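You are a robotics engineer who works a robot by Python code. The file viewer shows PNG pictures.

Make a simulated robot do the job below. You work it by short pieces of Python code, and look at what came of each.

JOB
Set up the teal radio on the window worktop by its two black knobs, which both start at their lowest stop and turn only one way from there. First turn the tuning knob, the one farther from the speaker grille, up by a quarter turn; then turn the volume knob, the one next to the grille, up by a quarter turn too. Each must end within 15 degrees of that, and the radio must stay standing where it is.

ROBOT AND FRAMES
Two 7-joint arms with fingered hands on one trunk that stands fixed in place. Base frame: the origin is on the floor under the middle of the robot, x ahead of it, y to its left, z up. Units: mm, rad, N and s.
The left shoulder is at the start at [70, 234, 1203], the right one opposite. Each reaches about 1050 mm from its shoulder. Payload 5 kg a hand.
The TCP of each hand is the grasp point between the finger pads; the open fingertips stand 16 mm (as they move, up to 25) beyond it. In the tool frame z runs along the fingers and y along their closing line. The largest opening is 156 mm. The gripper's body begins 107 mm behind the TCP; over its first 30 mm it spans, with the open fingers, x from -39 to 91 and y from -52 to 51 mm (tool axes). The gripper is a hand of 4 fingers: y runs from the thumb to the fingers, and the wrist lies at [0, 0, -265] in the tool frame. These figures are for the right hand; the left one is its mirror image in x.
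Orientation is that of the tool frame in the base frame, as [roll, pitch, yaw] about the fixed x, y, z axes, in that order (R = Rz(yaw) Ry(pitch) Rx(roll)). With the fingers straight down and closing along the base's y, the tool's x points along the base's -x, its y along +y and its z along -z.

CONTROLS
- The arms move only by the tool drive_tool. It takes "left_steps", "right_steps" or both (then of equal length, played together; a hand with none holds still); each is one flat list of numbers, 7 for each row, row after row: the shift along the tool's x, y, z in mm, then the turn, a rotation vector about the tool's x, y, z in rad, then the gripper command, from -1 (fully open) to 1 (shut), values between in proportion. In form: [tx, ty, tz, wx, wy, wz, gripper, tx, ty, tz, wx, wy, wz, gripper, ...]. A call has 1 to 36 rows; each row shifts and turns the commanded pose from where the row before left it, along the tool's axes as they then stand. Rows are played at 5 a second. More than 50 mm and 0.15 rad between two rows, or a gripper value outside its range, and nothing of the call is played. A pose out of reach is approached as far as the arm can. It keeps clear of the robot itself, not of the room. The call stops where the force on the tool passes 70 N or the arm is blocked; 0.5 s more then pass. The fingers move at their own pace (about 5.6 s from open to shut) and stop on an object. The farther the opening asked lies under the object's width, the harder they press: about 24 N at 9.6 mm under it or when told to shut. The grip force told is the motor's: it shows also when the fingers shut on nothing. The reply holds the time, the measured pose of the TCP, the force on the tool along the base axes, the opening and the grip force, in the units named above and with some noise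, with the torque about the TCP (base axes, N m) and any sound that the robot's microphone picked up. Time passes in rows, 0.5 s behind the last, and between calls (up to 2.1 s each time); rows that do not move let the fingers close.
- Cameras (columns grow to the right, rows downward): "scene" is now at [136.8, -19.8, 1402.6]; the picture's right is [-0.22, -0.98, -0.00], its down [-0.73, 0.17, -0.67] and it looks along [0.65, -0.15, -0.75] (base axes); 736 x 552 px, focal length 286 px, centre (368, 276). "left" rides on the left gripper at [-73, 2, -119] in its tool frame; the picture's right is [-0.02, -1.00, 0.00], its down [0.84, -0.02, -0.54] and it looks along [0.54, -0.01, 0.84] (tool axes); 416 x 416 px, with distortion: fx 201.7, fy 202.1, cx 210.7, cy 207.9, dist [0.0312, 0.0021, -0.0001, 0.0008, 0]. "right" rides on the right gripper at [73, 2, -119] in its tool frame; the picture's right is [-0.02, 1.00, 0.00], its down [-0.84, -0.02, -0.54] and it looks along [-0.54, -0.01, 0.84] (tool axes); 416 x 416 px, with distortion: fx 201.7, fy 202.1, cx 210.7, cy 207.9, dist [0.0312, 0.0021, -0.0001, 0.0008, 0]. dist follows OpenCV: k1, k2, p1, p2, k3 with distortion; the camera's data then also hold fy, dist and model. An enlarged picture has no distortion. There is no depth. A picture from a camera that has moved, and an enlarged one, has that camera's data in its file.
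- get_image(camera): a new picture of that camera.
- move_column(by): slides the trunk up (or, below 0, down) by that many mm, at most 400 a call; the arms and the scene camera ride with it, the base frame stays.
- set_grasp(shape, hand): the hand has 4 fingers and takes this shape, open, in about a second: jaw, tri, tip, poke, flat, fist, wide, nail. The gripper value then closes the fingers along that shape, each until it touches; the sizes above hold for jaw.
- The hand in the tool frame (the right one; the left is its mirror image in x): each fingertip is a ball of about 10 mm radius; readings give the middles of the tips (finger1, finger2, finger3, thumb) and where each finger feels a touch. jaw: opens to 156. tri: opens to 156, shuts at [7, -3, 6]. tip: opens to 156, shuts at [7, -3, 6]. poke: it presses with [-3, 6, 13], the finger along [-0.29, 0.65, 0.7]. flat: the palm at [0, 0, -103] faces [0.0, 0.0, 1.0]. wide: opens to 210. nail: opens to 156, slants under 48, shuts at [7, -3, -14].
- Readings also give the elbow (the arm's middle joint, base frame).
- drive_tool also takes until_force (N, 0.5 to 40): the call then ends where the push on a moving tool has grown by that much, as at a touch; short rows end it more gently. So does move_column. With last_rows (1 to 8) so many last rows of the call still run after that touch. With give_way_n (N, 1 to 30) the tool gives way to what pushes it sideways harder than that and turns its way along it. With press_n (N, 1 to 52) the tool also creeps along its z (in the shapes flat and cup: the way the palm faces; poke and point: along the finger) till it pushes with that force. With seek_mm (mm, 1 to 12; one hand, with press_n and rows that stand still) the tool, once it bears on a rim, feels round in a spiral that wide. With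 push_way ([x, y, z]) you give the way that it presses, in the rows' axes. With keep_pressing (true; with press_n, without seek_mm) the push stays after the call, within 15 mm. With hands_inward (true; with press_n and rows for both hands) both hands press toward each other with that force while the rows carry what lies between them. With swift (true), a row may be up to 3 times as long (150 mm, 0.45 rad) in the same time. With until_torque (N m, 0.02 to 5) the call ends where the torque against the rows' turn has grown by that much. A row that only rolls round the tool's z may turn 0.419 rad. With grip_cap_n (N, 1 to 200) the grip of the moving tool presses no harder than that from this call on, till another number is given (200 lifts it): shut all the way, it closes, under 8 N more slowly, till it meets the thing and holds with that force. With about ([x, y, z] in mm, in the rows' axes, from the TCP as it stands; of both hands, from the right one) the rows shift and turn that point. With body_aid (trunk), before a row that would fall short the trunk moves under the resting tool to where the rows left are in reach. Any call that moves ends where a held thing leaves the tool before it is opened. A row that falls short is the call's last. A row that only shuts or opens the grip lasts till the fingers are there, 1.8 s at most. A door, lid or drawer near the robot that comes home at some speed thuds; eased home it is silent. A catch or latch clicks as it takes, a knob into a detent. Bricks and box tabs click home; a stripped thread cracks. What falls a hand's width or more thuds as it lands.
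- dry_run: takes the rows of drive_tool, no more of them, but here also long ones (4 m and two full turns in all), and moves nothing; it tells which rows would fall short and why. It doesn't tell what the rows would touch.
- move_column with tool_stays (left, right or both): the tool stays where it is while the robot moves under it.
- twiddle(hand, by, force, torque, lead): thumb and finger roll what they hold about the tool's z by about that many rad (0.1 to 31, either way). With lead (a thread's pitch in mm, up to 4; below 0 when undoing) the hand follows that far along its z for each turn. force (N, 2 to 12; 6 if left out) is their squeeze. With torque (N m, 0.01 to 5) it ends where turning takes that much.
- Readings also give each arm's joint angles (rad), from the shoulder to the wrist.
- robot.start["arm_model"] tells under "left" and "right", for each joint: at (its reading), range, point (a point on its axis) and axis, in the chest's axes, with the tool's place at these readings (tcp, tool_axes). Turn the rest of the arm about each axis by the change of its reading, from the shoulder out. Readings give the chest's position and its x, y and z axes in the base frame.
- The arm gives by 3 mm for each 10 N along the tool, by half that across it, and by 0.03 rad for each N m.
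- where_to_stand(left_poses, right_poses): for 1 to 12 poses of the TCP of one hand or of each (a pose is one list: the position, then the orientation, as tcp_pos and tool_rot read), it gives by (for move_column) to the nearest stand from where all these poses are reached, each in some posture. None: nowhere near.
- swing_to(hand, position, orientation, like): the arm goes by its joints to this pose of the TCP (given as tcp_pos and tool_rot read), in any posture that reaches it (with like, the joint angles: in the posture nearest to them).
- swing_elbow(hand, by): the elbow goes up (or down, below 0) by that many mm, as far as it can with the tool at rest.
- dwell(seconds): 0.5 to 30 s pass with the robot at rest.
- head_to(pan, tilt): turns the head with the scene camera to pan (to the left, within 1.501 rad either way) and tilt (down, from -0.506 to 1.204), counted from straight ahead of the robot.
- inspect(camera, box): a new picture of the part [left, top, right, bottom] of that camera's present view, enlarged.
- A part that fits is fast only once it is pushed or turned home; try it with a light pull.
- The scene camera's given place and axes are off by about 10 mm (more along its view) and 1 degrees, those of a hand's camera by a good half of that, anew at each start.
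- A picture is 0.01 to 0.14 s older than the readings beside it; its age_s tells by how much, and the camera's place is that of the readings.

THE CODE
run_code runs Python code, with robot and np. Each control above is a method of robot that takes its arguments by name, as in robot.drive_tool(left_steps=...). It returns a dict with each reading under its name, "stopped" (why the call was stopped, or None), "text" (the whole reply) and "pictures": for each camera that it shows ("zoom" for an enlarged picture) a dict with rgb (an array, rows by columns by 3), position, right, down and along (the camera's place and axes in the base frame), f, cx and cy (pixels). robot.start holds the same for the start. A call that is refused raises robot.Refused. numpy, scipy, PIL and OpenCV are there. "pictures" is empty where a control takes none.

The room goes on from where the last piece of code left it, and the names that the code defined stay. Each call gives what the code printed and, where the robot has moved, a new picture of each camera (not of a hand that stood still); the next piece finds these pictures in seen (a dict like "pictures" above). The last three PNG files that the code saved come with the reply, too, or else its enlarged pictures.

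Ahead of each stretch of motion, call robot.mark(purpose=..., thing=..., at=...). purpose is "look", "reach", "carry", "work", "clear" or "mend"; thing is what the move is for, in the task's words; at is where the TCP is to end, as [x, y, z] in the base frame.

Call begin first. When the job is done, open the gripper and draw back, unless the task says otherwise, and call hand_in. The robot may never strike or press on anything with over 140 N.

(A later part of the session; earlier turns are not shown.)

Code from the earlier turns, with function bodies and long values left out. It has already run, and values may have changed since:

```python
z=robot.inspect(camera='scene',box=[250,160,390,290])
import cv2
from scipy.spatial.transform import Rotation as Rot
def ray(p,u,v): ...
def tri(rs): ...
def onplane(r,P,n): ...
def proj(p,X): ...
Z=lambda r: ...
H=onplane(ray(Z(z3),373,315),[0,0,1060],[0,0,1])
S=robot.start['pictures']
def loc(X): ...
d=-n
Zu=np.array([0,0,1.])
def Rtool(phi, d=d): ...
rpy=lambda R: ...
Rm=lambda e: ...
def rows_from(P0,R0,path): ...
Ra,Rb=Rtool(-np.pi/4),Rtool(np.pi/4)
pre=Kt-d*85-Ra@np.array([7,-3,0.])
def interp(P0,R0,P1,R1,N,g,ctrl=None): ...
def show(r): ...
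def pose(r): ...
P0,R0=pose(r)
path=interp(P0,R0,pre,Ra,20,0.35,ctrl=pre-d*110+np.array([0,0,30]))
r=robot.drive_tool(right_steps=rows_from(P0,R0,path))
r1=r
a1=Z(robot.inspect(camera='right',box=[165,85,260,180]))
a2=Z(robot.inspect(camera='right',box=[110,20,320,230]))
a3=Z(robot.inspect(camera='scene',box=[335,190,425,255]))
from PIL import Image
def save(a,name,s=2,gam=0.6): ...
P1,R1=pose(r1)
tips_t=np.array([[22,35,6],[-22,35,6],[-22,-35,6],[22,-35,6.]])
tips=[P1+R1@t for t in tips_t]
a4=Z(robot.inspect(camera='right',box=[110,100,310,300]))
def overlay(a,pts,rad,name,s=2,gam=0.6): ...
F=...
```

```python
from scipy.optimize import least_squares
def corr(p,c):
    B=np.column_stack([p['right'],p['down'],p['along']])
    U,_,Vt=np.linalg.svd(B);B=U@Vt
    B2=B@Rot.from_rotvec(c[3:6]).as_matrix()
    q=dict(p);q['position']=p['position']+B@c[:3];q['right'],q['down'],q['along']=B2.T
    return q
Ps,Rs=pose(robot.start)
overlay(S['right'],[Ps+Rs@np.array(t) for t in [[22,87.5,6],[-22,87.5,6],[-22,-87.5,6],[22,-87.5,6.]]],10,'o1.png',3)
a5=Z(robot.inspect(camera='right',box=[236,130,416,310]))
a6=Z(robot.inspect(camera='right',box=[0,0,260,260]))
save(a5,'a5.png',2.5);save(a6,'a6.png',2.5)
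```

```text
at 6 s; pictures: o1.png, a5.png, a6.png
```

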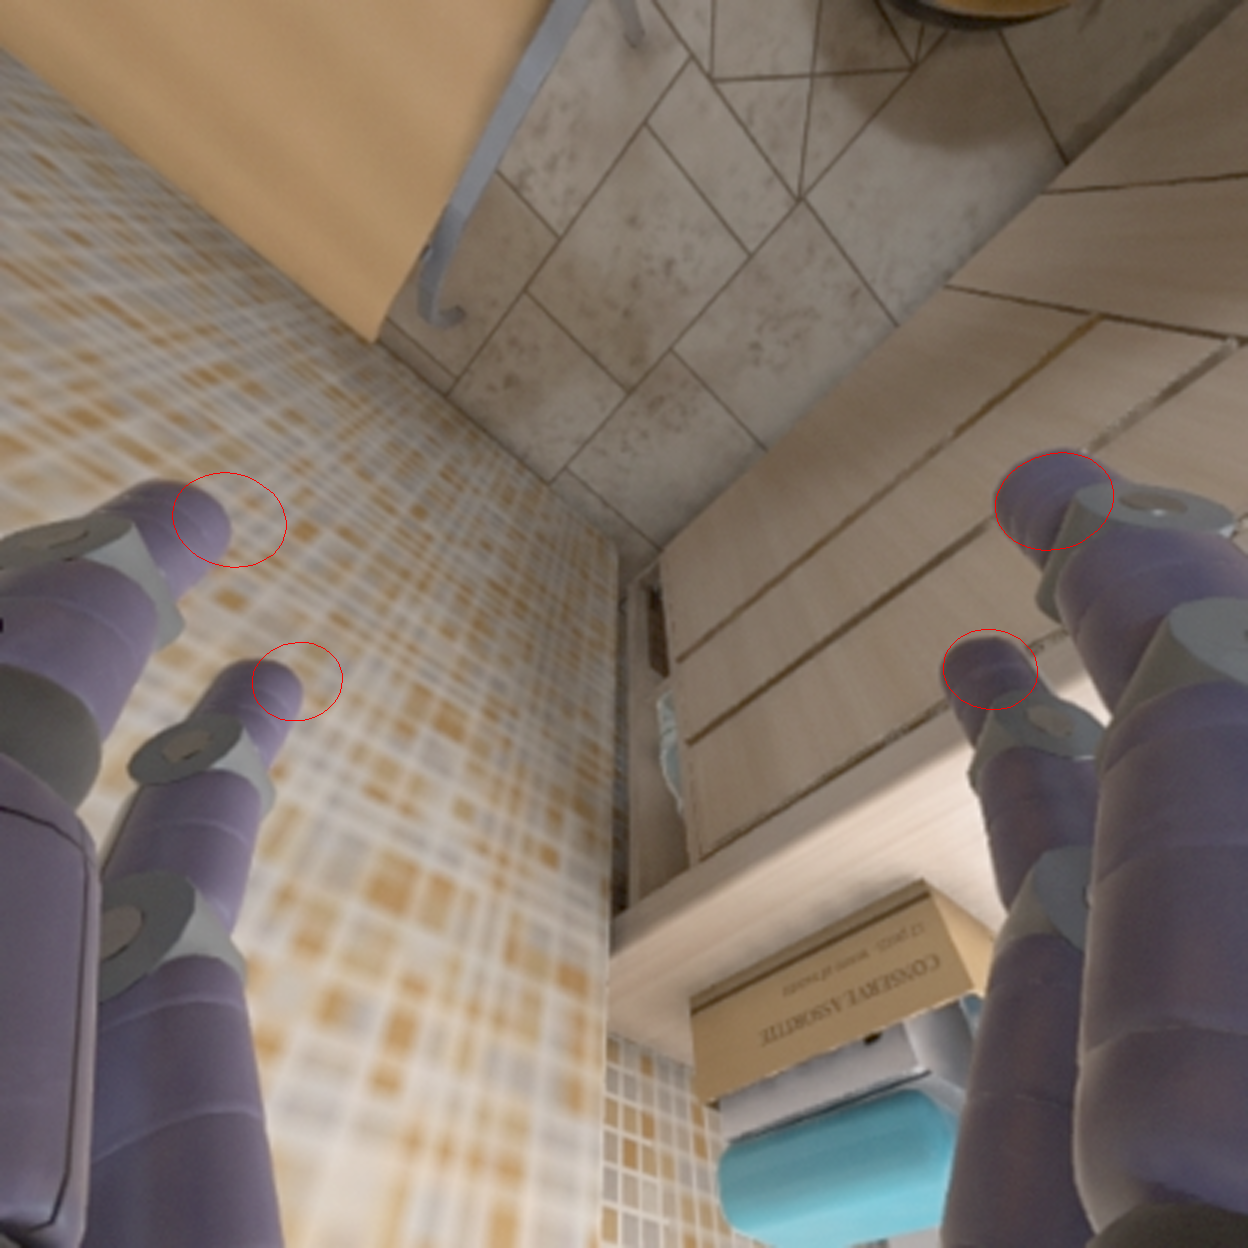

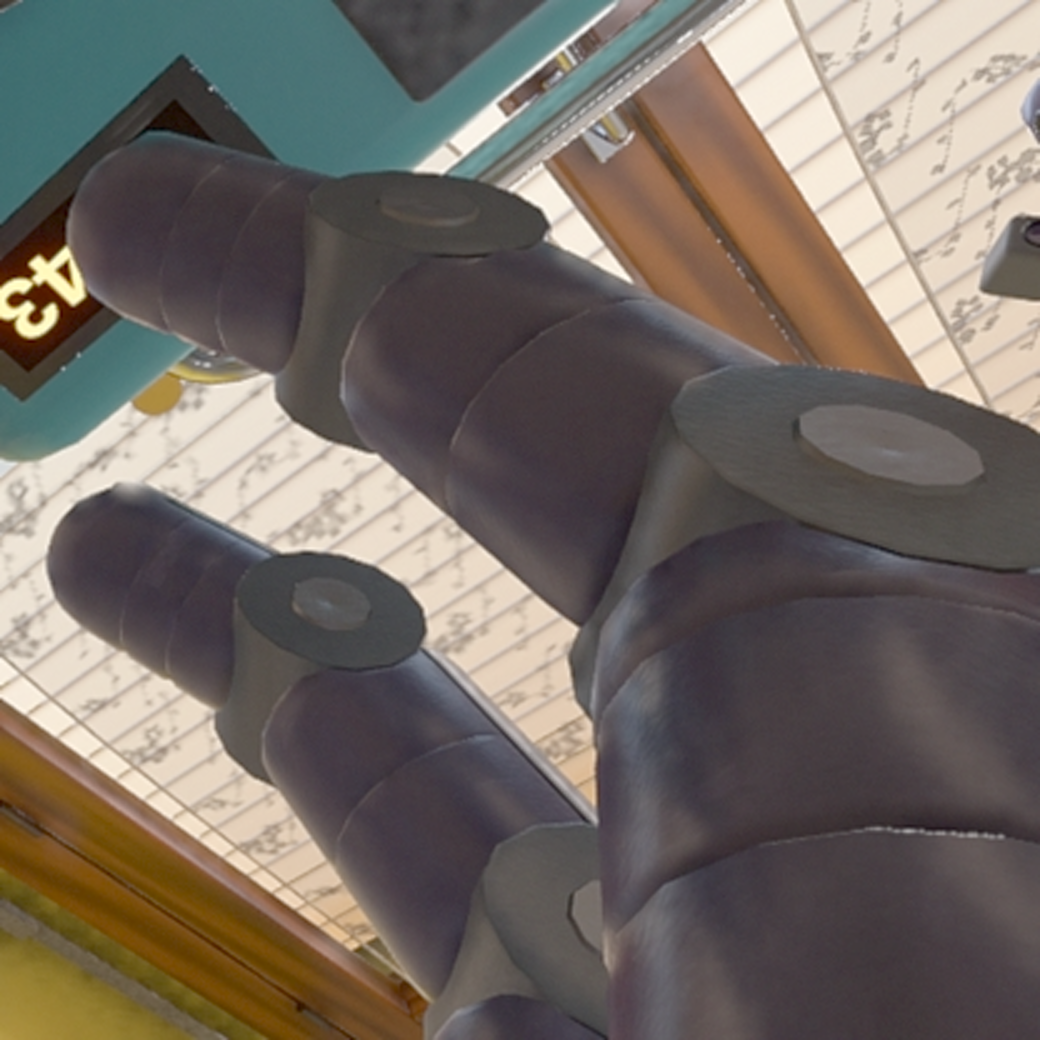

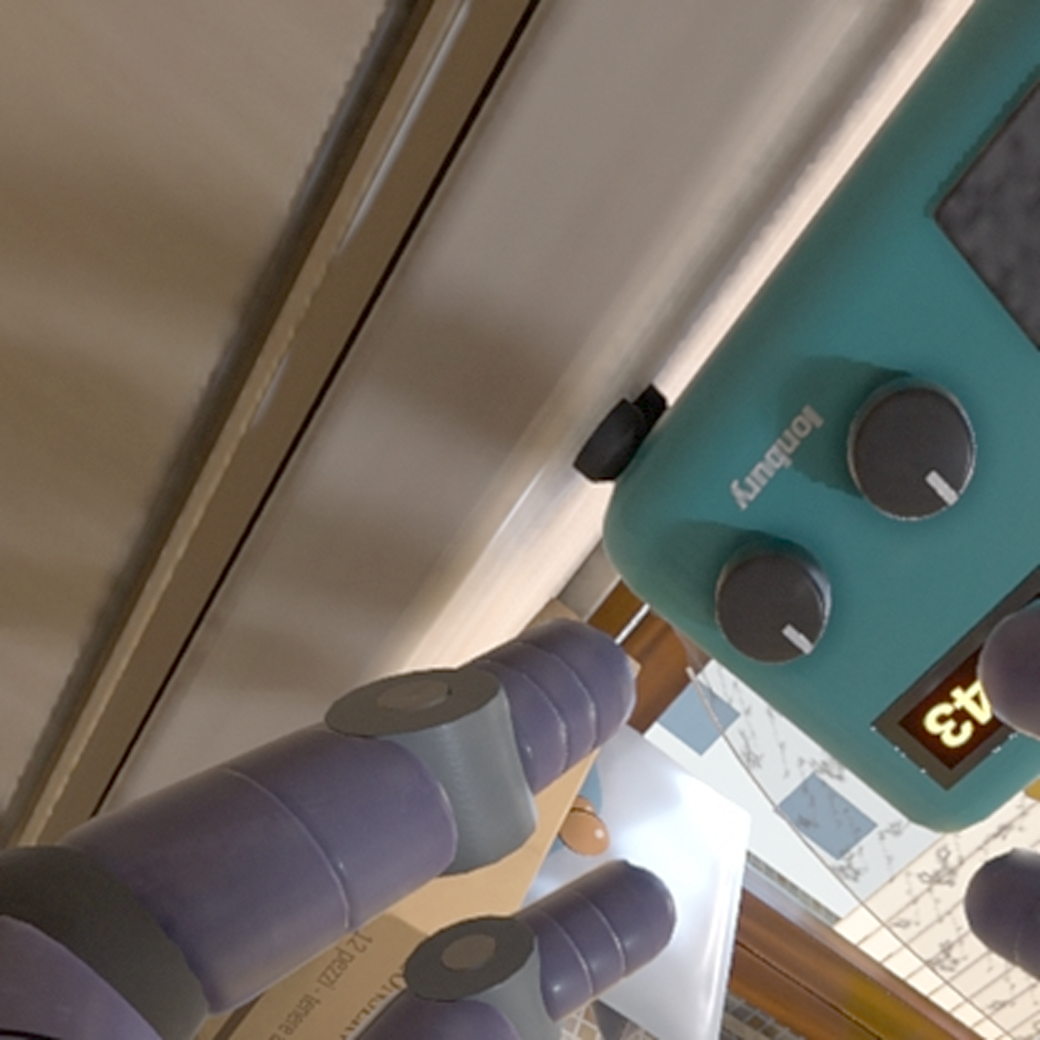

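```python
tips0=[Ps+Rs@np.array(t) for t in [[22,87.5,6],[-22,87.5,6],[-22,-87.5,6],[22,-87.5,6.]]]
# silhouette points (picture, u, v, ball centre, cam)
sil=[]
for i,pts in enumerate([[(843,440),(862,375),(940,328),(872,503)],[(822,790),(845,735),(903,706),(850,846)],[(382,810),(358,752),(301,724),(362,856)],[(319,460),(292,390),(215,354),(300,515)]]):
    for a,b in pts: sil.append((a4,a/3,b/3,tips[i],1))
for i,pts in enumerate([[(993,502),(1058,449)],[(939,675),(987,635)],[(302,694),(262,659)],[(230,530),(168,480)]]):
    for a,b in pts: sil.append((S['right'],a/3,b/3,tips0[i],1))
for i,pts in {0:[(488,565),(530,503),(503,592)],1:[(577,345),(622,284),(598,376)],2:[(691,428),(712,452)]}.items():
    for a,b in pts: sil.append((a3,a/1.5,b/1.5,tips[i],0))
obs=[] # (name, pic,u,v,cam)
for k,(A,B) in F.items(): obs+= [(k,*A,1),(k,*B,0)]
obs+=[('gr_tl',Z(z),268,342,0),('gr_bl',Z(z),304,497,0),('gr_tr',Z(z),438,202,0),('gr_br',Z(z),450,358,0),('disp_tl',a3,92/1.5,196/1.5,0)]
names=['yaw','n0','uv','ut','zt','zb','L','dl','dr','db','dt','gl','gr','gb','gt','rt']
x0=np.r_[np.zeros(12),[-np.pi/4,37,143,193,967,959,16,133,201,999,1030,-17,109,926,1036,10]]
def model(x):
    m=dict(zip(names,x[12:]));uu=np.array([np.cos(m['yaw']),np.sin(m['yaw']),0]);nn=np.array([np.sin(m['yaw']),-np.cos(m['yaw']),0])
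    W=lambda a,b,c:np.array([H[0],H[1],0])+uu*a+nn*(b+m['n0'])+Zu*c
    pts={'vol_mark_top':W(m['uv'],m['L'],m['zt']),'vol_mark_bot':W(m['uv'],m['L'],m['zb']),'tun_mark_top':W(m['ut'],m['L'],m['zt']),'tun_mark_bot':W(m['ut'],m['L'],m['zb']),
     'disp_bl':W(m['dl'],1,m['db']),'disp_br':W(m['dr'],1,m['db']),'disp_tr':W(m['dr'],1,m['dt']),'disp_tl':W(m['dl'],0.5,m['dt']),
     'gr_br':W(m['gr'],0.5,m['gb']),'gr_tr':W(m['gr'],0.5,m['gt']),'gr_bl':W(m['gl'],0.5,m['gb']),'gr_tl':W(m['gl'],0.5,m['gt'])}
    return m,uu,nn,W,pts
def res(x):
    c=[x[:6],x[6:12]];m,uu,nn,W,pts=model(x);e=[]
    e+=list(c[0]/[7,7,12,.012,.012,.012]);e+=list(c[1]/[4,4,7,.007,.007,.007]);e.append((m['rt']-10)/0.5)
    for p,a,b,X,ci in sil:
        o,dd=ray(corr(p,c[ci]),a,b);e.append((np.linalg.norm(np.cross(X-o,dd))-m['rt'])/0.7)
    for k,p,a,b,ci in obs:
        o,dd=ray(corr(p,c[ci]),a,b);e+=list(np.cross(pts[k]-o,dd)/(0.3 if 'mark' in k else 0.6))
    return np.array(e)
sol=least_squares(res,x0,x_scale=np.r_[[1,1,1,.002,.002,.002]*2,[.002],np.ones(15)]);x=sol.x
cs,cr=x[:6],x[6:12];m,U,N,W,pts=model(x)
sd=np.sqrt(np.diag(np.linalg.inv(sol.jac.T@sol.jac)))
print(cs,cr,'rms',np.sqrt(np.mean(sol.fun**2)));print({k:(round(v,2),round(s,2)) for (k,v),s in zip(m.items(),sd[12:])},np.degrees(m['yaw']))
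def L2(X): X=np.array(X)-W(0,0,0); return np.array([X@U,X@N,X[2]])
def circ(P):
    P=np.array(P);A=np.c_[2*P,np.ones(len(P))];s=np.linalg.lstsq(A,(P**2).sum(1),rcond=None)[0];return s[:2],np.sqrt(s[2]+s[:2]@s[:2])
for nm,pp in dict(vol=[(432,275),(560,134),(688,272),(553,414),(470,178),(650,172),(468,372),(655,368)],tun=[(142,605),(255,492),(372,612),(262,722),(178,522),(178,690),(345,690)]).items():
    print(nm,circ([L2(onplane(ray(corr(a1,cr),a/2,b/2),W(0,m['L']-1,0),N))[[0,2]] for a,b in pp]))
for dn in (-5,-12,-20): print('foot',dn,L2(onplane(ray(corr(a2,cr),142/2,387/2),W(0,dn,0),N)))
# lower edge of the worktop, both cameras
for dn in (30,35,40,45,50):
    print(dn,'hand',L2(onplane(ray(corr(a6,cr),420/2.5,222/2.5),W(0,dn,0),N)),L2(onplane(ray(corr(a6,cr),230/2.5,565/2.5),W(0,dn,0),N)),'scene',L2(onplane(ray(corr(a3,cs),278/1.5,826/1.5),W(0,dn,0),N)),L2(onplane(ray(corr(a3,cs),660/1.5,417/1.5),W(0,dn,0),N)))
for nm,pic,a,b,xx in [('f1 dip',a5,428,212,33),('f1 pip',a5,890,455,34.5),('f2 dip',a5,331,609,-11),('th dip',a6,414,702,33),('f3 dip',a6,470,958,-11),('f2 dip edge',a5,426,622,-11)]:
    X=onplane(ray(corr(pic,cr),a/2.5,b/2.5),P1+R1@[xx,0,0],R1[:,0]);print(nm,R1.T@(X-P1))
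```

```text
[ 3.142  5.624 -5.578  0.001  0.006 -0.012] [ 1.463 -2.025  8.654 -0.001  0.015  0.012] rms 0.6452451714548454
{'yaw': (np.float64(-0.77), np.float64(0.01)), 'n0': (np.float64(47.17), np.float64(1.41)), 'uv': (np.float64(140.0), np.float64(0.77)), 'ut': (np.float64(186.59), np.float64(0.72)), 'zt': (np.float64(968.83), np.float64(0.39)), 'zb': (np.float64(960.93), np.float64(0.39)), 'L': (np.float64(17.08), np.float64(0.4)), 'dl': (np.float64(130.09), np.float64(0.87)), 'dr': (np.float64(195.58), np.float64(0.79)), 'db': (np.float64(999.54), np.float64(0.57)), 'dt': (np.float64(1030.35), np.float64(0.7)), 'gl': (np.float64(-22.83), np.float64(1.63)), 'gr': (np.float64(106.87), np.float64(0.84)), 'gb': (np.float64(929.41), np.float64(0.69)), 'gt': (np.float64(1036.2), np.float64(0.76)), 'rt': (np.float64(9.38), np.float64(0.18))} -44.275283805170105
vol (array([139.74 , 955.634]), np.float64(12.801465846250915))
tun (array([185.971, 955.867]), np.float64(12.820388771557381))
foot -5 [197.674  -5.    902.652]
foot -12 [199.945 -12.    902.052]
foot -20 [202.541 -20.    901.367]
30 hand [171.317  30.    864.92 ] [251.706  30.    864.423] scene [143.039  30.    874.483] [313.275  30.    873.856]
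35 hand [170.12   35.    866.505] [248.227  35.    866.022] scene [135.621  35.    883.165] [303.063  35.    882.548]
40 hand [168.924  40.    868.09 ] [244.747  40.    867.621] scene [128.203  40.    891.846] [292.851  40.    891.24 ]
45 hand [167.728  45.    869.675] [241.268  45.    869.22 ] scene [120.785  45.    900.528] [282.64   45.    899.932]
50 hand [166.532  50.    871.261] [237.788  50.    870.82 ] scene [113.367  50.    909.21 ] [272.428  50.    908.624]
f1 dip [ 33.     51.384 -18.892]
f1 pip [ 34.5    59.676 -58.233]
f2 dip [-11.     52.025 -17.819]
th dip [ 33.    -42.547 -24.384]
f3 dip [-11.    -50.513 -17.658]
f2 dip edge [-11.     60.896 -20.255]
at 6 s; pictures: none, as the robot has not moved
```

```python
KT=W(186.2,0,955.8);KV=W(139.8,0,955.7)   # knob centres on the face
ACT=np.array([-22,0,6.])                    # middle of the pinching pair (finger2, finger3)
def Rk(th,a):
    # th: direction of the idle pair in the face (math angle seen from the front), a: lean
    e=np.cos(th)*U+np.sin(th)*Zu
    xx=np.cos(a)*e+np.sin(a)*N; zz=-np.cos(a)*N+np.sin(a)*e
    return np.column_stack([xx,np.cross(zz,xx),zz])
def hand_pts(h,hi=None):
    hi=h if hi is None else hi;out=[]
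    for xx,sg,thumb in [(22,1,0),(-22,1,0),(-22,-1,0),(22,-1,1)]:
        hh=h if xx<0 else hi
        ch=[(hh,6,10),(hh+(10 if thumb else 18),-23 if thumb else -17.5,10.5),(hh*0.6+39,-58,12),(42,-107,13)]
        for (y0,z0,r0),(y1,z1,r1_) in zip(ch,ch[1:]):
            for t in np.linspace(0,1,12): out.append([xx,sg*(y0+(y1-y0)*t),z0+(z1-z0)*t,r0+(r1_-r0)*t])
    for xx in (-39,91):
        for yy in (-52,52): out.append([xx,yy,-107,1]);out.append([xx,yy,-137,1])
    return np.array(out)
def clear(K,Ko,th,a,h,dep=12.5,edge=27):
    R=Rk(th,a);P=K+N*dep-R@ACT;hp=hand_pts(h);X=P+hp[:,:3]@R.T;rr=hp[:,3]
    q=X-Ko;nn=q@N;rad=np.hypot(q@U,q[:,2])
    dk=np.hypot(np.maximum(rad-13.3,0),np.maximum(nn-16.5,0))-rr
    dw=np.hypot(np.maximum(X[:,2]-902,0),np.maximum(nn-edge,0))-rr
    return dk.min(),dw.min()
rad=np.radians
for a in (25,30,35,40):
    for t0 in (205,210,215,220,225):
        c=[clear(KT,KV,rad(t0),rad(a),28)]+[clear(KT,KV,rad(t0-s),rad(a),23) for s in range(0,91,10)]+[clear(KT,KV,rad(t0-90),rad(a),28)]
        print(a,t0,np.min(c,0).round(1))
```

```text
25 205 [0.5 2.3]
25 210 [2.9 0.4]
25 215 [ 4.6 -1. ]
25 220 [ 4.6 -2.1]
25 225 [ 4.6 -2.9]
30 205 [0.7 2.1]
30 210 [2.9 2.2]
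30 215 [5.1 1.7]
30 220 [7.4 0.9]
30 225 [8.  0.3]
35 205 [0.8 1.2]
35 210 [2.9 1.2]
35 215 [5.1 1.2]
35 220 [7.4 1.2]
35 225 [9.8 1.2]
40 205 [ 0.8 -0.2]
40 210 [ 2.9 -0.2]
40 215 [ 5.1 -0.2]
40 220 [ 7.4 -0.2]
40 225 [ 9.8 -0.2]
at 6 s; pictures: none, as the robot has not moved
```

```python
ACT_A=np.array([22,0,6.])
def RkA(th,a):
    e=np.cos(th)*U+np.sin(th)*Zu
    xx=-(np.cos(a)*e+np.sin(a)*N); zz=-np.cos(a)*N+np.sin(a)*e
    return np.column_stack([xx,np.cross(zz,xx),zz])
def clearA(K,Ko,th,a,h,dep=12.5,edge=27,hi=None):
    R=RkA(th,a);P=K+N*dep-R@ACT_A;hp=hand_pts(h if hi is None else hi,h);X=P+hp[:,:3]@R.T;rr=hp[:,3]
    q=X-Ko;nn=q@N;rd=np.hypot(q@U,q[:,2])
    dk=np.hypot(np.maximum(rd-13.3,0),np.maximum(nn-16.5,0))-rr
    dw=np.hypot(np.maximum(X[:,2]-902,0),np.maximum(nn-edge,0))-rr
    return dk.min(),dw.min()
for nm,K,Ko in (('tun',KT,KV),('vol',KV,KT)):
  for a in (20,30,35,40,45):
    s_=''
    for t0 in (40,45,50,55,60,65):
        c=[clearA(K,Ko,rad(t0),rad(a),27)]+[clearA(K,Ko,rad(t0-s),rad(a),23) for s in range(0,91,10)]+[clearA(K,Ko,rad(t0-90),rad(a),25)]
        s_+=f' {t0}:{np.min(c,0).round(1)}'
    print(nm,a,s_)
print('no lean',[(t,np.round(clearA(KT,KV,rad(t),0,26),1)) for t in (60,55,50,45,20,10,0,-10,-20)])
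b1=Z(robot.inspect(camera='scene',box=[270,225,390,335]));b2=Z(robot.inspect(camera='left',box=[170,110,330,270]))
save(b1,'b1.png',1.5,0.8);save(b2,'b2.png',2,0.8)
```

```text
tun 20  40:[ 4.8 -3.9] 45:[ 6.8 -3.3] 50:[ 4.1 -2.3] 55:[ 1.4 -1.1] 60:[-1.1  0.3] 65:[-3.4  2. ]
tun 30  40:[2.7 1.4] 45:[4.7 1.9] 50:[2.2 2.6] 55:[-0.5  3.7] 60:[-2.8  5.1] 65:[-4.7  6.8]
tun 35  40:[1.6 4.8] 45:[3.5 5.1] 50:[1.1 5.7] 55:[-1.4  6.6] 60:[-3.6  7.7] 65:[-5.4  8.1]
tun 40  40:[0.4 4.3] 45:[2.1 4.8] 50:[-0.1  5.6] 55:[-2.5  5.8] 60:[-4.5  5.8] 65:[-6.1  5.8]
tun 45  40:[-0.9  1.8] 45:[0.8 2.2] 50:[-1.4  2.9] 55:[-3.6  3.4] 60:[-5.4  3.5] 65:[-6.7  3.4]
vol 20  40:[ 1. -4.] 45:[ 1.  -3.4] 50:[ 1.  -2.4] 55:[ 1.  -1.2] 60:[1.  0.2] 65:[1.  1.9]
vol 30  40:[8.  1.3] 45:[8.  1.8] 50:[7.8 2.5] 55:[5.6 3.6] 60:[3.4 5. ] 65:[1.5 6.7]
vol 35  40:[8.3 4.7] 45:[10.1  5. ] 50:[7.8 5.6] 55:[5.6 6.5] 60:[3.4 7.7] 65:[1.5 8. ]
vol 40  40:[8.3 4.2] 45:[10.1  4.8] 50:[7.8 5.5] 55:[5.6 5.7] 60:[3.4 5.7] 65:[1.5 5.7]
vol 45  40:[8.3 1.7] 45:[10.1  2.1] 50:[7.8 2.8] 55:[5.6 3.3] 60:[3.4 3.4] 65:[1.5 3.3]
no lean [(60, array([ 1.9, 27.4])), (55, array([ 4.4, 25. ])), (50, array([ 7. , 22.7])), (45, array([ 9.6, 20.6])), (20, array([21.5, 13.1])), (10, array([25.8,  9.7])), (0, array([29.8,  2.8])), (-10, array([25.7, -2.7])), (-20, array([21.4, -7.1]))]
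at 6 s; pictures: b1.png, b2.png
```

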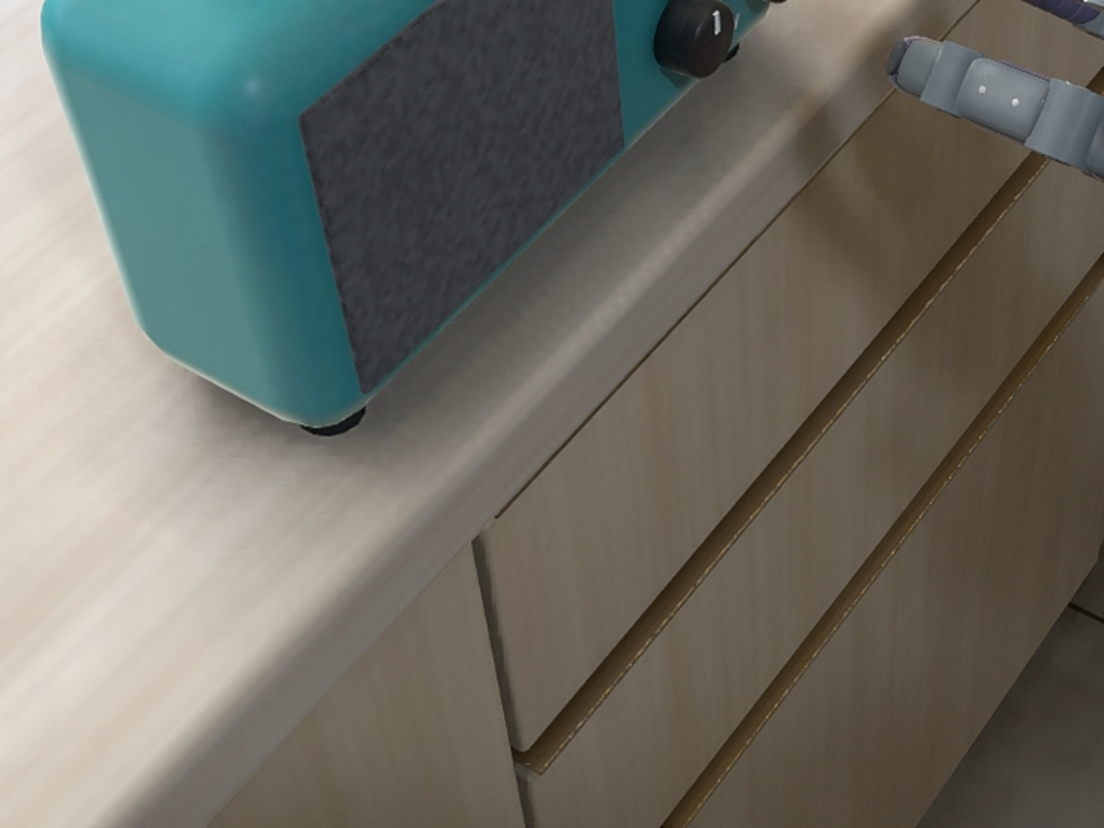

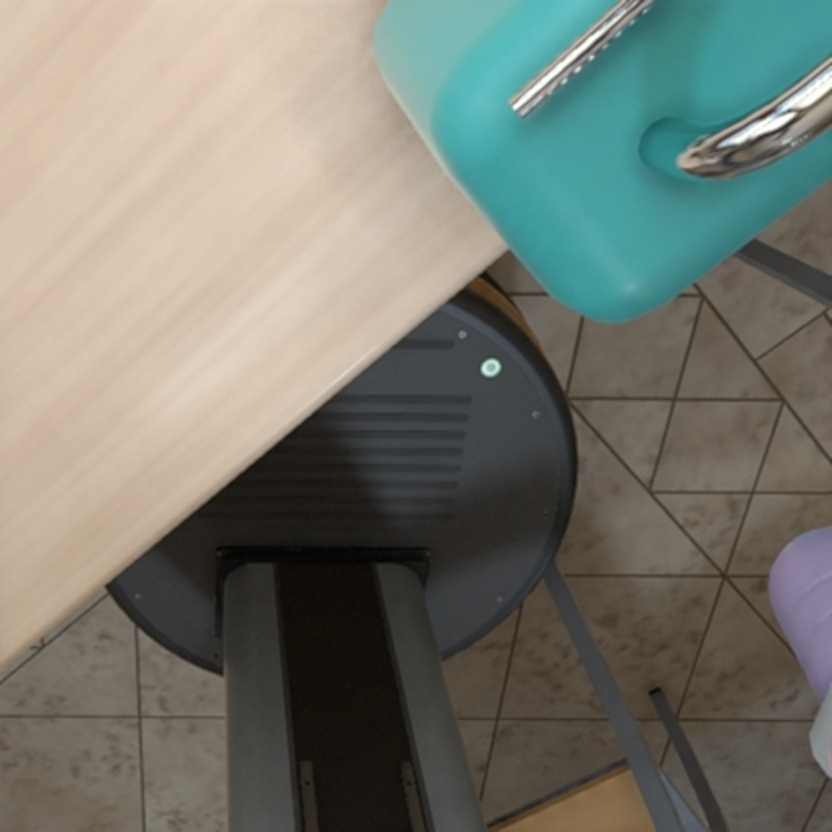

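```python
A_=rad(32)
def PA(K,th,dep,a=None):
    R=RkA(rad(th),A_ if a is None else rad(a));return K+N*dep-R@ACT_A,R
gv=lambda gap:1-2*gap/156.
path=[(*PA(KT,45,36),gv(35)),(*PA(KT,45,12.5),gv(35))]+[(*PA(KT,t,12.5),1) for t in range(30,-56,-15)]+[(*PA(KT,-45,40),gv(35)),(*PA(KV,50,36),gv(35)),(*PA(KV,50,12.5),gv(35))]+[(*PA(KV,t,12.5),1) for t in range(35,-56,-15)]+[(*PA(KV,-40,130),0)]
print(robot.dry_run(right_steps=rows_from(P1,R1,path))['text'])
for p,R,g in path: print(p,L2(p),rpy(R),'wrist',p-265*R[:,2], 'cam',L2(p+R@[73,2,-119]))
```

```text
right hand would fall short: row 7, 8, 9, 10, 16, 17, 18, 19 (row 7: joint 3, 5 at its end (1 is at the shoulder); short by 2.0 mm and 0.14 rad; another posture of the arm reaches the last pose; with body_aid the robot looks for a place from which the rows are in reach)
right fingertips at the last pose, as now bent (base frame): [[608.0, -204.0, 984.0], [612.0, -241.0, 960.0], [579.0, -210.0, 906.0], [575.0, -173.0, 930.0]]
[ 687.703 -172.486  966.744] [197.144  52.747 966.744] [1.084 0.643 1.645] wrist [ 459.719 -264.072  867.446] cam [107.364 114.98  879.793]
[ 704.108 -155.66   966.744] [197.144  29.247 966.744] [1.084 0.643 1.645] wrist [ 476.124 -247.246  867.446] cam [107.364  91.48  879.793]
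[ 705.869 -157.377  963.539] [199.604  29.247 963.539] [1.274 0.438 1.744] wrist [ 461.906 -233.384  893.324] cam [ 90.379  91.48  902.787]
[ 706.976 -158.456  959.806] [201.15   29.247 959.806] [1.43  0.221 1.795] wrist [ 452.969 -224.67   923.46 ] cam [ 79.923  91.48  929.394]
[ 707.354 -158.824  955.8  ] [201.678  29.247 955.8  ] [1.571 0.    1.81 ] wrist [ 449.921 -221.698  955.8  ] cam [ 76.71  91.48 957.8 ]
[ 706.976 -158.456  951.794] [201.15   29.247 951.794] [ 1.712 -0.221  1.795] wrist [ 452.969 -224.67   988.14 ] cam [ 80.958  91.48  986.07 ]
[ 705.869 -157.377  948.061] [199.604  29.247 948.061] [ 1.868 -0.438  1.744] wrist [ 461.906 -233.384 1018.276] cam [  92.379   91.48  1012.277]
[ 704.108 -155.66   944.856] [197.144  29.247 944.856] [ 2.058 -0.643  1.645] wrist [ 476.124 -247.246 1044.154] cam [ 110.193   91.48  1034.636]
[ 684.91  -175.35   944.856] [197.144  56.747 944.856] [ 2.058 -0.643  1.645] wrist [ 456.926 -266.936 1044.154] cam [ 110.193  118.98  1034.636]
[ 653.768 -139.398  967.556] [149.749  52.747 967.556] [1.008 0.707 1.598] wrist [ 432.251 -237.291  859.982] cam [ 67.889 114.98  873.111]
[ 670.173 -122.573  967.556] [149.749  29.247 967.556] [1.008 0.707 1.598] wrist [ 448.656 -220.465  859.982] cam [ 67.889  91.48  873.111]
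[ 672.128 -124.478  964.578] [152.478  29.247 964.578] [1.215 0.508 1.717] wrist [ 432.878 -205.081  884.031] cam [ 48.964  91.48  894.537]
[ 673.464 -125.781  960.994] [154.344  29.247 960.994] [1.38  0.294 1.782] wrist [ 422.094 -194.566  912.964] cam [ 36.229  91.48  920.131]
[ 674.09  -126.391  957.049] [155.219  29.247 957.049] [1.524 0.074 1.809] wrist [ 417.039 -189.637  944.81 ] cam [ 30.552  91.48  948.15 ]
[ 673.963 -126.268  953.012] [155.042  29.247 953.012] [ 1.664 -0.148  1.803] wrist [ 418.058 -190.631  977.398] cam [ 32.32   91.48  976.682]
[ 673.094 -125.42   949.159] [153.827  29.247 949.159] [ 1.813 -0.367  1.765] wrist [ 425.081 -197.478 1008.507] cam [  41.413   91.48  1003.785]
[ 671.539 -123.904  945.751] [151.656  29.247 945.751] [ 1.989 -0.577  1.685] wrist [ 437.629 -209.713 1036.017] cam [  57.211   91.48  1027.611]
[ 669.406 -121.825  943.022] [148.678  29.247 943.022] [ 2.219 -0.768  1.541] wrist [ 454.848 -226.502 1058.054] cam [  78.637   91.48  1046.536]
[ 589.512 -208.034  945.751] [151.656 146.747 945.751] [ 1.989 -0.577  1.685] wrist [ 355.602 -293.842 1036.017] cam [  57.211  208.98  1027.611]
at 6 s; pictures: scene
```

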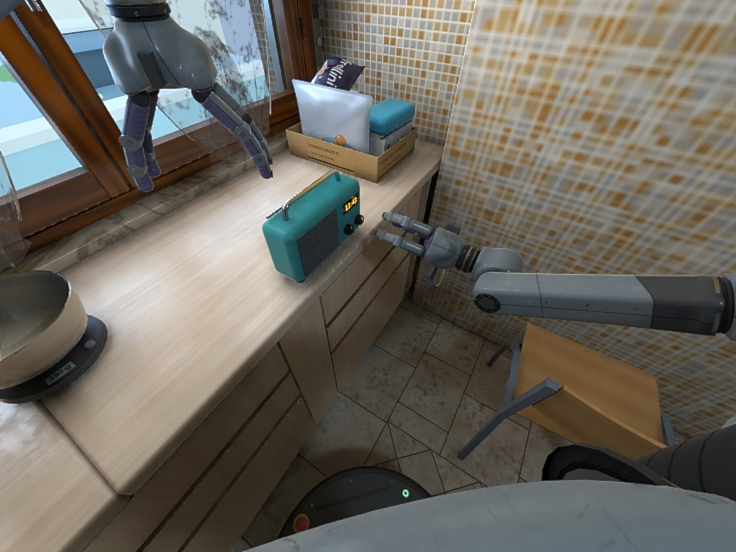

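```python
AM=robot.start['arm_model']['right']
at=np.array(AM['at']);rng=np.array(AM['range']);pt=np.array(AM['point']);ax=np.array(AM['axis']);ax/=np.linalg.norm(ax,axis=1)[:,None]
def fk(q,chest):
    R=np.eye(3);t=np.zeros(3);js=[]
    for i in range(7):
        js.append(R@pt[i]+t+chest)
        Ri=Rot.from_rotvec(ax[i]*(q[i]-at[i])).as_matrix()
        t=t+R@(pt[i]-Ri@pt[i]);R=R@Ri
    return R@np.array(AM['tcp'])+t+chest,R@np.array(AM['tool_axes']).T,js
q1=np.array(r1['right_joint angles']);ch=np.array(r1['chest position'])
p_,R_,js=fk(q1,ch);print(p_,rpy(R_),js[3])
def ik(P,R,q0,chest):
    f=lambda q:(lambda o:np.r_[(o[0]-P),300*Rot.from_matrix(R.T@o[1]).as_rotvec(),1.0*(q-q0)])(fk(q,chest))
    s=least_squares(f,np.clip(q0,rng[:,0]+.06,rng[:,1]-.06),bounds=(rng[:,0]+.05,rng[:,1]-.05));return s.x,np.linalg.norm(s.fun[:6])
for dz in (0,100,200,300):
    q=q1.copy()
    for s in np.linspace(0,dz,6): q,e=ik(P1,R1,q,ch+[0,0,s])
    print('dz',dz,q)
    for i,(p,R,g) in enumerate(path):
        q,e=ik(p,R,q,ch+[0,0,dz])
        if i in (1,4,7,10,13,16,17,18): print('  ',i,q,round(e,1),fk(q,ch+[0,0,dz])[2][3].round())
print(robot.where_to_stand(right_poses=[list(path[i][0])+list(rpy(path[i][1])) for i in (0,1,4,7,8,10,13,16,17,18)])['text'])
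```

```text
[ 648.186 -194.954  967.702] [1.572 0.784 2.359] [ 140.009 -579.349 1183.513]
dz 0 [ 1.535  1.448 -2.153  2.164  1.243  0.499 -0.831]
   1 [ 1.253  1.035 -1.964  2.007  1.857  1.149 -1.415] 0.0 [ 262. -521. 1128.]
   4 [ 1.35   1.143 -1.823  2.188  2.542  0.911 -1.176] 0.0 [ 240. -540. 1158.]
   7 [ 2.106  0.992 -2.516  2.154  2.812  0.595 -0.284] 34.1 [ 263. -518. 1287.]
   10 [ 1.648  0.782 -2.471  2.052  2.029  1.49  -1.449] 0.0 [ 336. -467. 1199.]
   13 [ 1.724  0.94  -2.285  2.246  2.544  1.202 -1.072] 0.0 [ 299. -503. 1218.]
   16 [ 2.084  0.952 -2.516  2.258  2.812  0.78  -0.365] 35.6 [ 275. -509. 1289.]
   17 [ 2.109  0.993 -2.516  2.215  2.812  0.564 -0.135] 46.7 [ 263. -518. 1288.]
   18 [ 2.061  1.563 -2.516  2.458  2.812  0.575 -0.821] 32.8 [ 103. -585. 1191.]
dz 100 [ 1.386  1.265 -2.21   1.975  1.282  0.711 -0.912]
   1 [ 1.071  0.88  -1.961  1.759  1.74   1.259 -1.317] 0.0 [ 282. -485. 1174.]
   4 [ 1.143  1.02  -1.829  2.013  2.305  0.974 -1.029] 0.0 [ 259. -517. 1209.]
   7 [ 1.933  0.829 -2.516  2.053  2.812  0.712 -0.219] 1.7 [ 315. -480. 1368.]
   10 [ 1.427  0.615 -2.48   1.795  1.999  1.618 -1.366] 0.0 [ 363. -420. 1236.]
   13 [ 1.511  0.792 -2.315  2.051  2.395  1.307 -0.946] 0.0 [ 333. -467. 1266.]
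   16 [ 1.901  0.771 -2.512  2.136  2.812  0.896 -0.288] 5.1 [ 330. -465. 1365.]
   17 [ 1.942  0.837 -2.516  2.12   2.812  0.674 -0.084] 12.6 [ 313. -482. 1370.]
   18 [ 1.879  1.352 -2.516  2.352  2.654  0.677 -0.595] 0.0 [ 169. -573. 1307.]
dz 200 [ 1.207  1.057 -2.224  1.723  1.309  0.905 -0.927]
   1 [ 0.896  0.689 -1.944  1.427  1.661  1.35  -1.191] 0.0 [ 290. -434. 1213.]
   4 [ 0.964  0.869 -1.825  1.77   2.12   1.023 -0.881] 0.0 [ 272. -482. 1254.]
   7 [ 1.112  1.012 -1.753  1.864  2.702  0.547 -0.614] 0.0 [ 260. -515. 1304.]
   10 [ 0.891  0.666 -1.99   1.476  1.64   1.417 -1.325] 0.0 [ 292. -427. 1208.]
   13 [ 0.938  0.829 -1.861  1.812  2.086  1.139 -0.989] 0.0 [ 275. -472. 1242.]
   16 [ 1.057  0.988 -1.752  1.951  2.645  0.703 -0.685] 0.0 [ 260. -509. 1290.]
   17 [ 1.246  0.996 -1.9    1.936  2.812  0.553 -0.496] 0.0 [ 273. -512. 1325.]
   18 [ 1.145  1.257 -1.983  2.156  2.388  0.718 -0.488] 0.0 [ 190. -559. 1335.]
dz 300 [ 1.007  0.827 -2.214  1.386  1.327  1.072 -0.876]
   1 [ 0.709  0.409 -1.921  0.909  1.606  1.426 -0.982] 0.0 [ 280. -345. 1243.]
   4 [ 0.806  0.679 -1.817  1.442  1.967  1.06  -0.709] 0.0 [ 277. -430. 1295.]
   7 [ 0.924  0.858 -1.731  1.635  2.394  0.562 -0.375] 0.0 [ 271. -478. 1346.]
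   10 [ 0.702  0.402 -1.966  0.977  1.598  1.491 -1.127] 0.0 [ 278. -344. 1240.]
   13 [ 0.782  0.644 -1.853  1.478  1.952  1.169 -0.823] 0.0 [ 276. -420. 1285.]
   16 [ 0.888  0.834 -1.751  1.709  2.387  0.709 -0.485] 0.0 [ 269. -472. 1335.]
   17 [ 0.931  0.877 -1.73   1.715  2.531  0.519 -0.365] 0.0 [ 268. -483. 1351.]
   18 [ 0.818  1.086 -1.812  1.901  2.163  0.749 -0.341] 0.0 [ 206. -530. 1367.]
by: 0.0
at 6 s; pictures: scene
```

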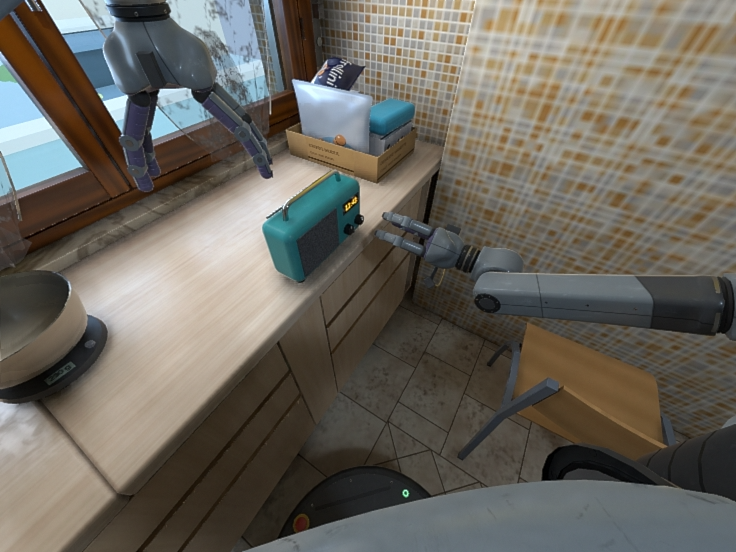

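```python
robot.mark(purpose='reach',thing='tuning knob',at=[float(a) for a in PA(KT,45,12.5)[0]])
r=robot.move_column(by=260,tool_stays='right');show(r)
P2,R2=pose(r);r2=r
print(robot.dry_run(right_steps=rows_from(P2,R2,path))['text'])
```

```text
stopped None
time: 10.0
right_tcp_pos: [647.2, -194.2, 967.7]
right_tool_rot: [1.572, 0.784, 2.36]
right_wrist_force: [0.3, -0.5, -1.1]
right_ft_torque: [-0.01, -0.01, -0.03]
right_finger_gap: 51.3
right_grip_force: 0.0
right_shape: tip
right_fingertips: [[22.3, 34.6, 5.6], [-21.6, 34.8, 5.8], [-21.2, -35.8, 6.4], [22.1, -34.1, 6.1]]
right_joint angles: [1.117, 0.92, -2.251, 1.543, 1.34, 1.016, -0.911]
right_elbow: [273.0, -498.9, 1340.5]
trunk travel left (down, up): [-849.0, 91.0]
chest position: [-0.0, -0.2, 1462.2]
head pan, tilt: [-0.223, 0.841]
every row is in reach
right fingertips at the last pose, as now bent (base frame): [[609.0, -204.0, 984.0], [613.0, -241.0, 960.0], [581.0, -209.0, 906.0], [576.0, -173.0, 930.0]]
at 10 s; pictures: scene, left
```

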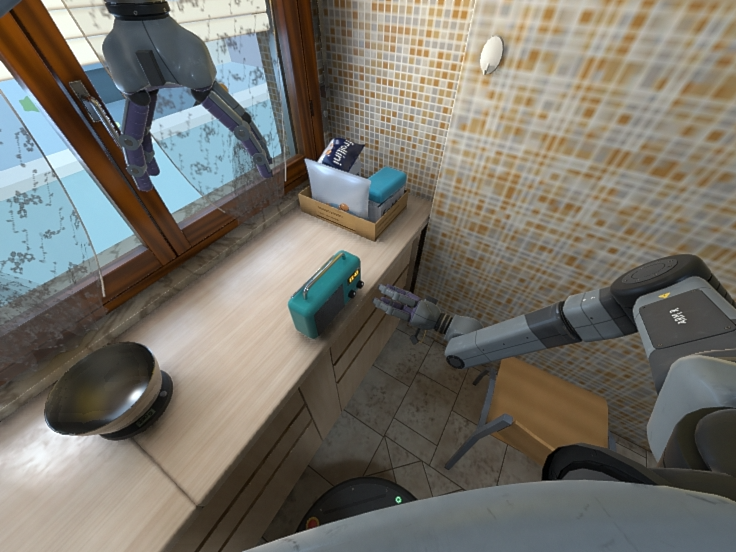

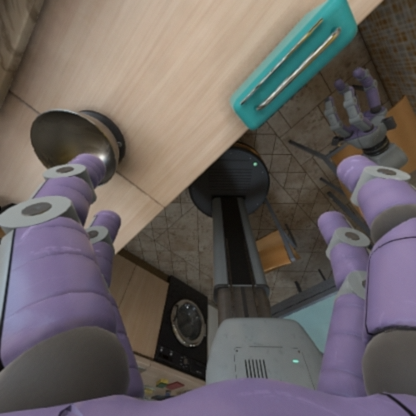

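```python
c0=Z(robot.inspect(camera='scene',box=[330,258,410,318]))
Pg,Rg=PA(KT,45,34)
r=robot.drive_tool(right_steps=rows_from(P2,R2,interp(P2,R2,Pg,Rg,10,gv(36))));show(r);r3=r
print(Pg,rpy(Rg))
c1=Z(robot.inspect(camera='right',box=[120,100,290,270]))
c2=Z(robot.inspect(camera='scene',box=[335,263,395,308]))
save(c0,'c0.png',1.5,0.7);save(c1,'c1.png',3);save(c2,'c2.png',1.5,0.7)
```

```text
stopped None
time: 12.2
right_tcp_pos: [689.9, -171.2, 966.7]
right_tool_rot: [1.081, 0.648, 1.64]
right_wrist_force: [0.1, -0.3, -0.4]
right_ft_torque: [0.02, 0.0, 0.0]
right_finger_gap: 35.3
right_grip_force: 0.1
right_shape: tip
right_fingertips: [[21.9, 27.3, 6.0], [-21.8, 27.2, 6.4], [-22.5, -27.2, 5.9], [22.5, -28.6, 6.5]]
right_joint angles: [0.766, 0.593, -1.908, 1.203, 1.59, 1.403, -1.091]
right_elbow: [276.4, -403.9, 1235.2]
right joints allow a turn about the tool's z of: [4.014, -1.92]
trunk travel left (down, up): [-849.0, 91.0]
chest position: [1.2, 0.8, 1463.8]
head pan, tilt: [-0.223, 0.841]
[ 689.099 -171.054  966.744] [1.084 0.643 1.645]
at 12 s; pictures: scene, right, c0.png, c1.png, c2.png
```

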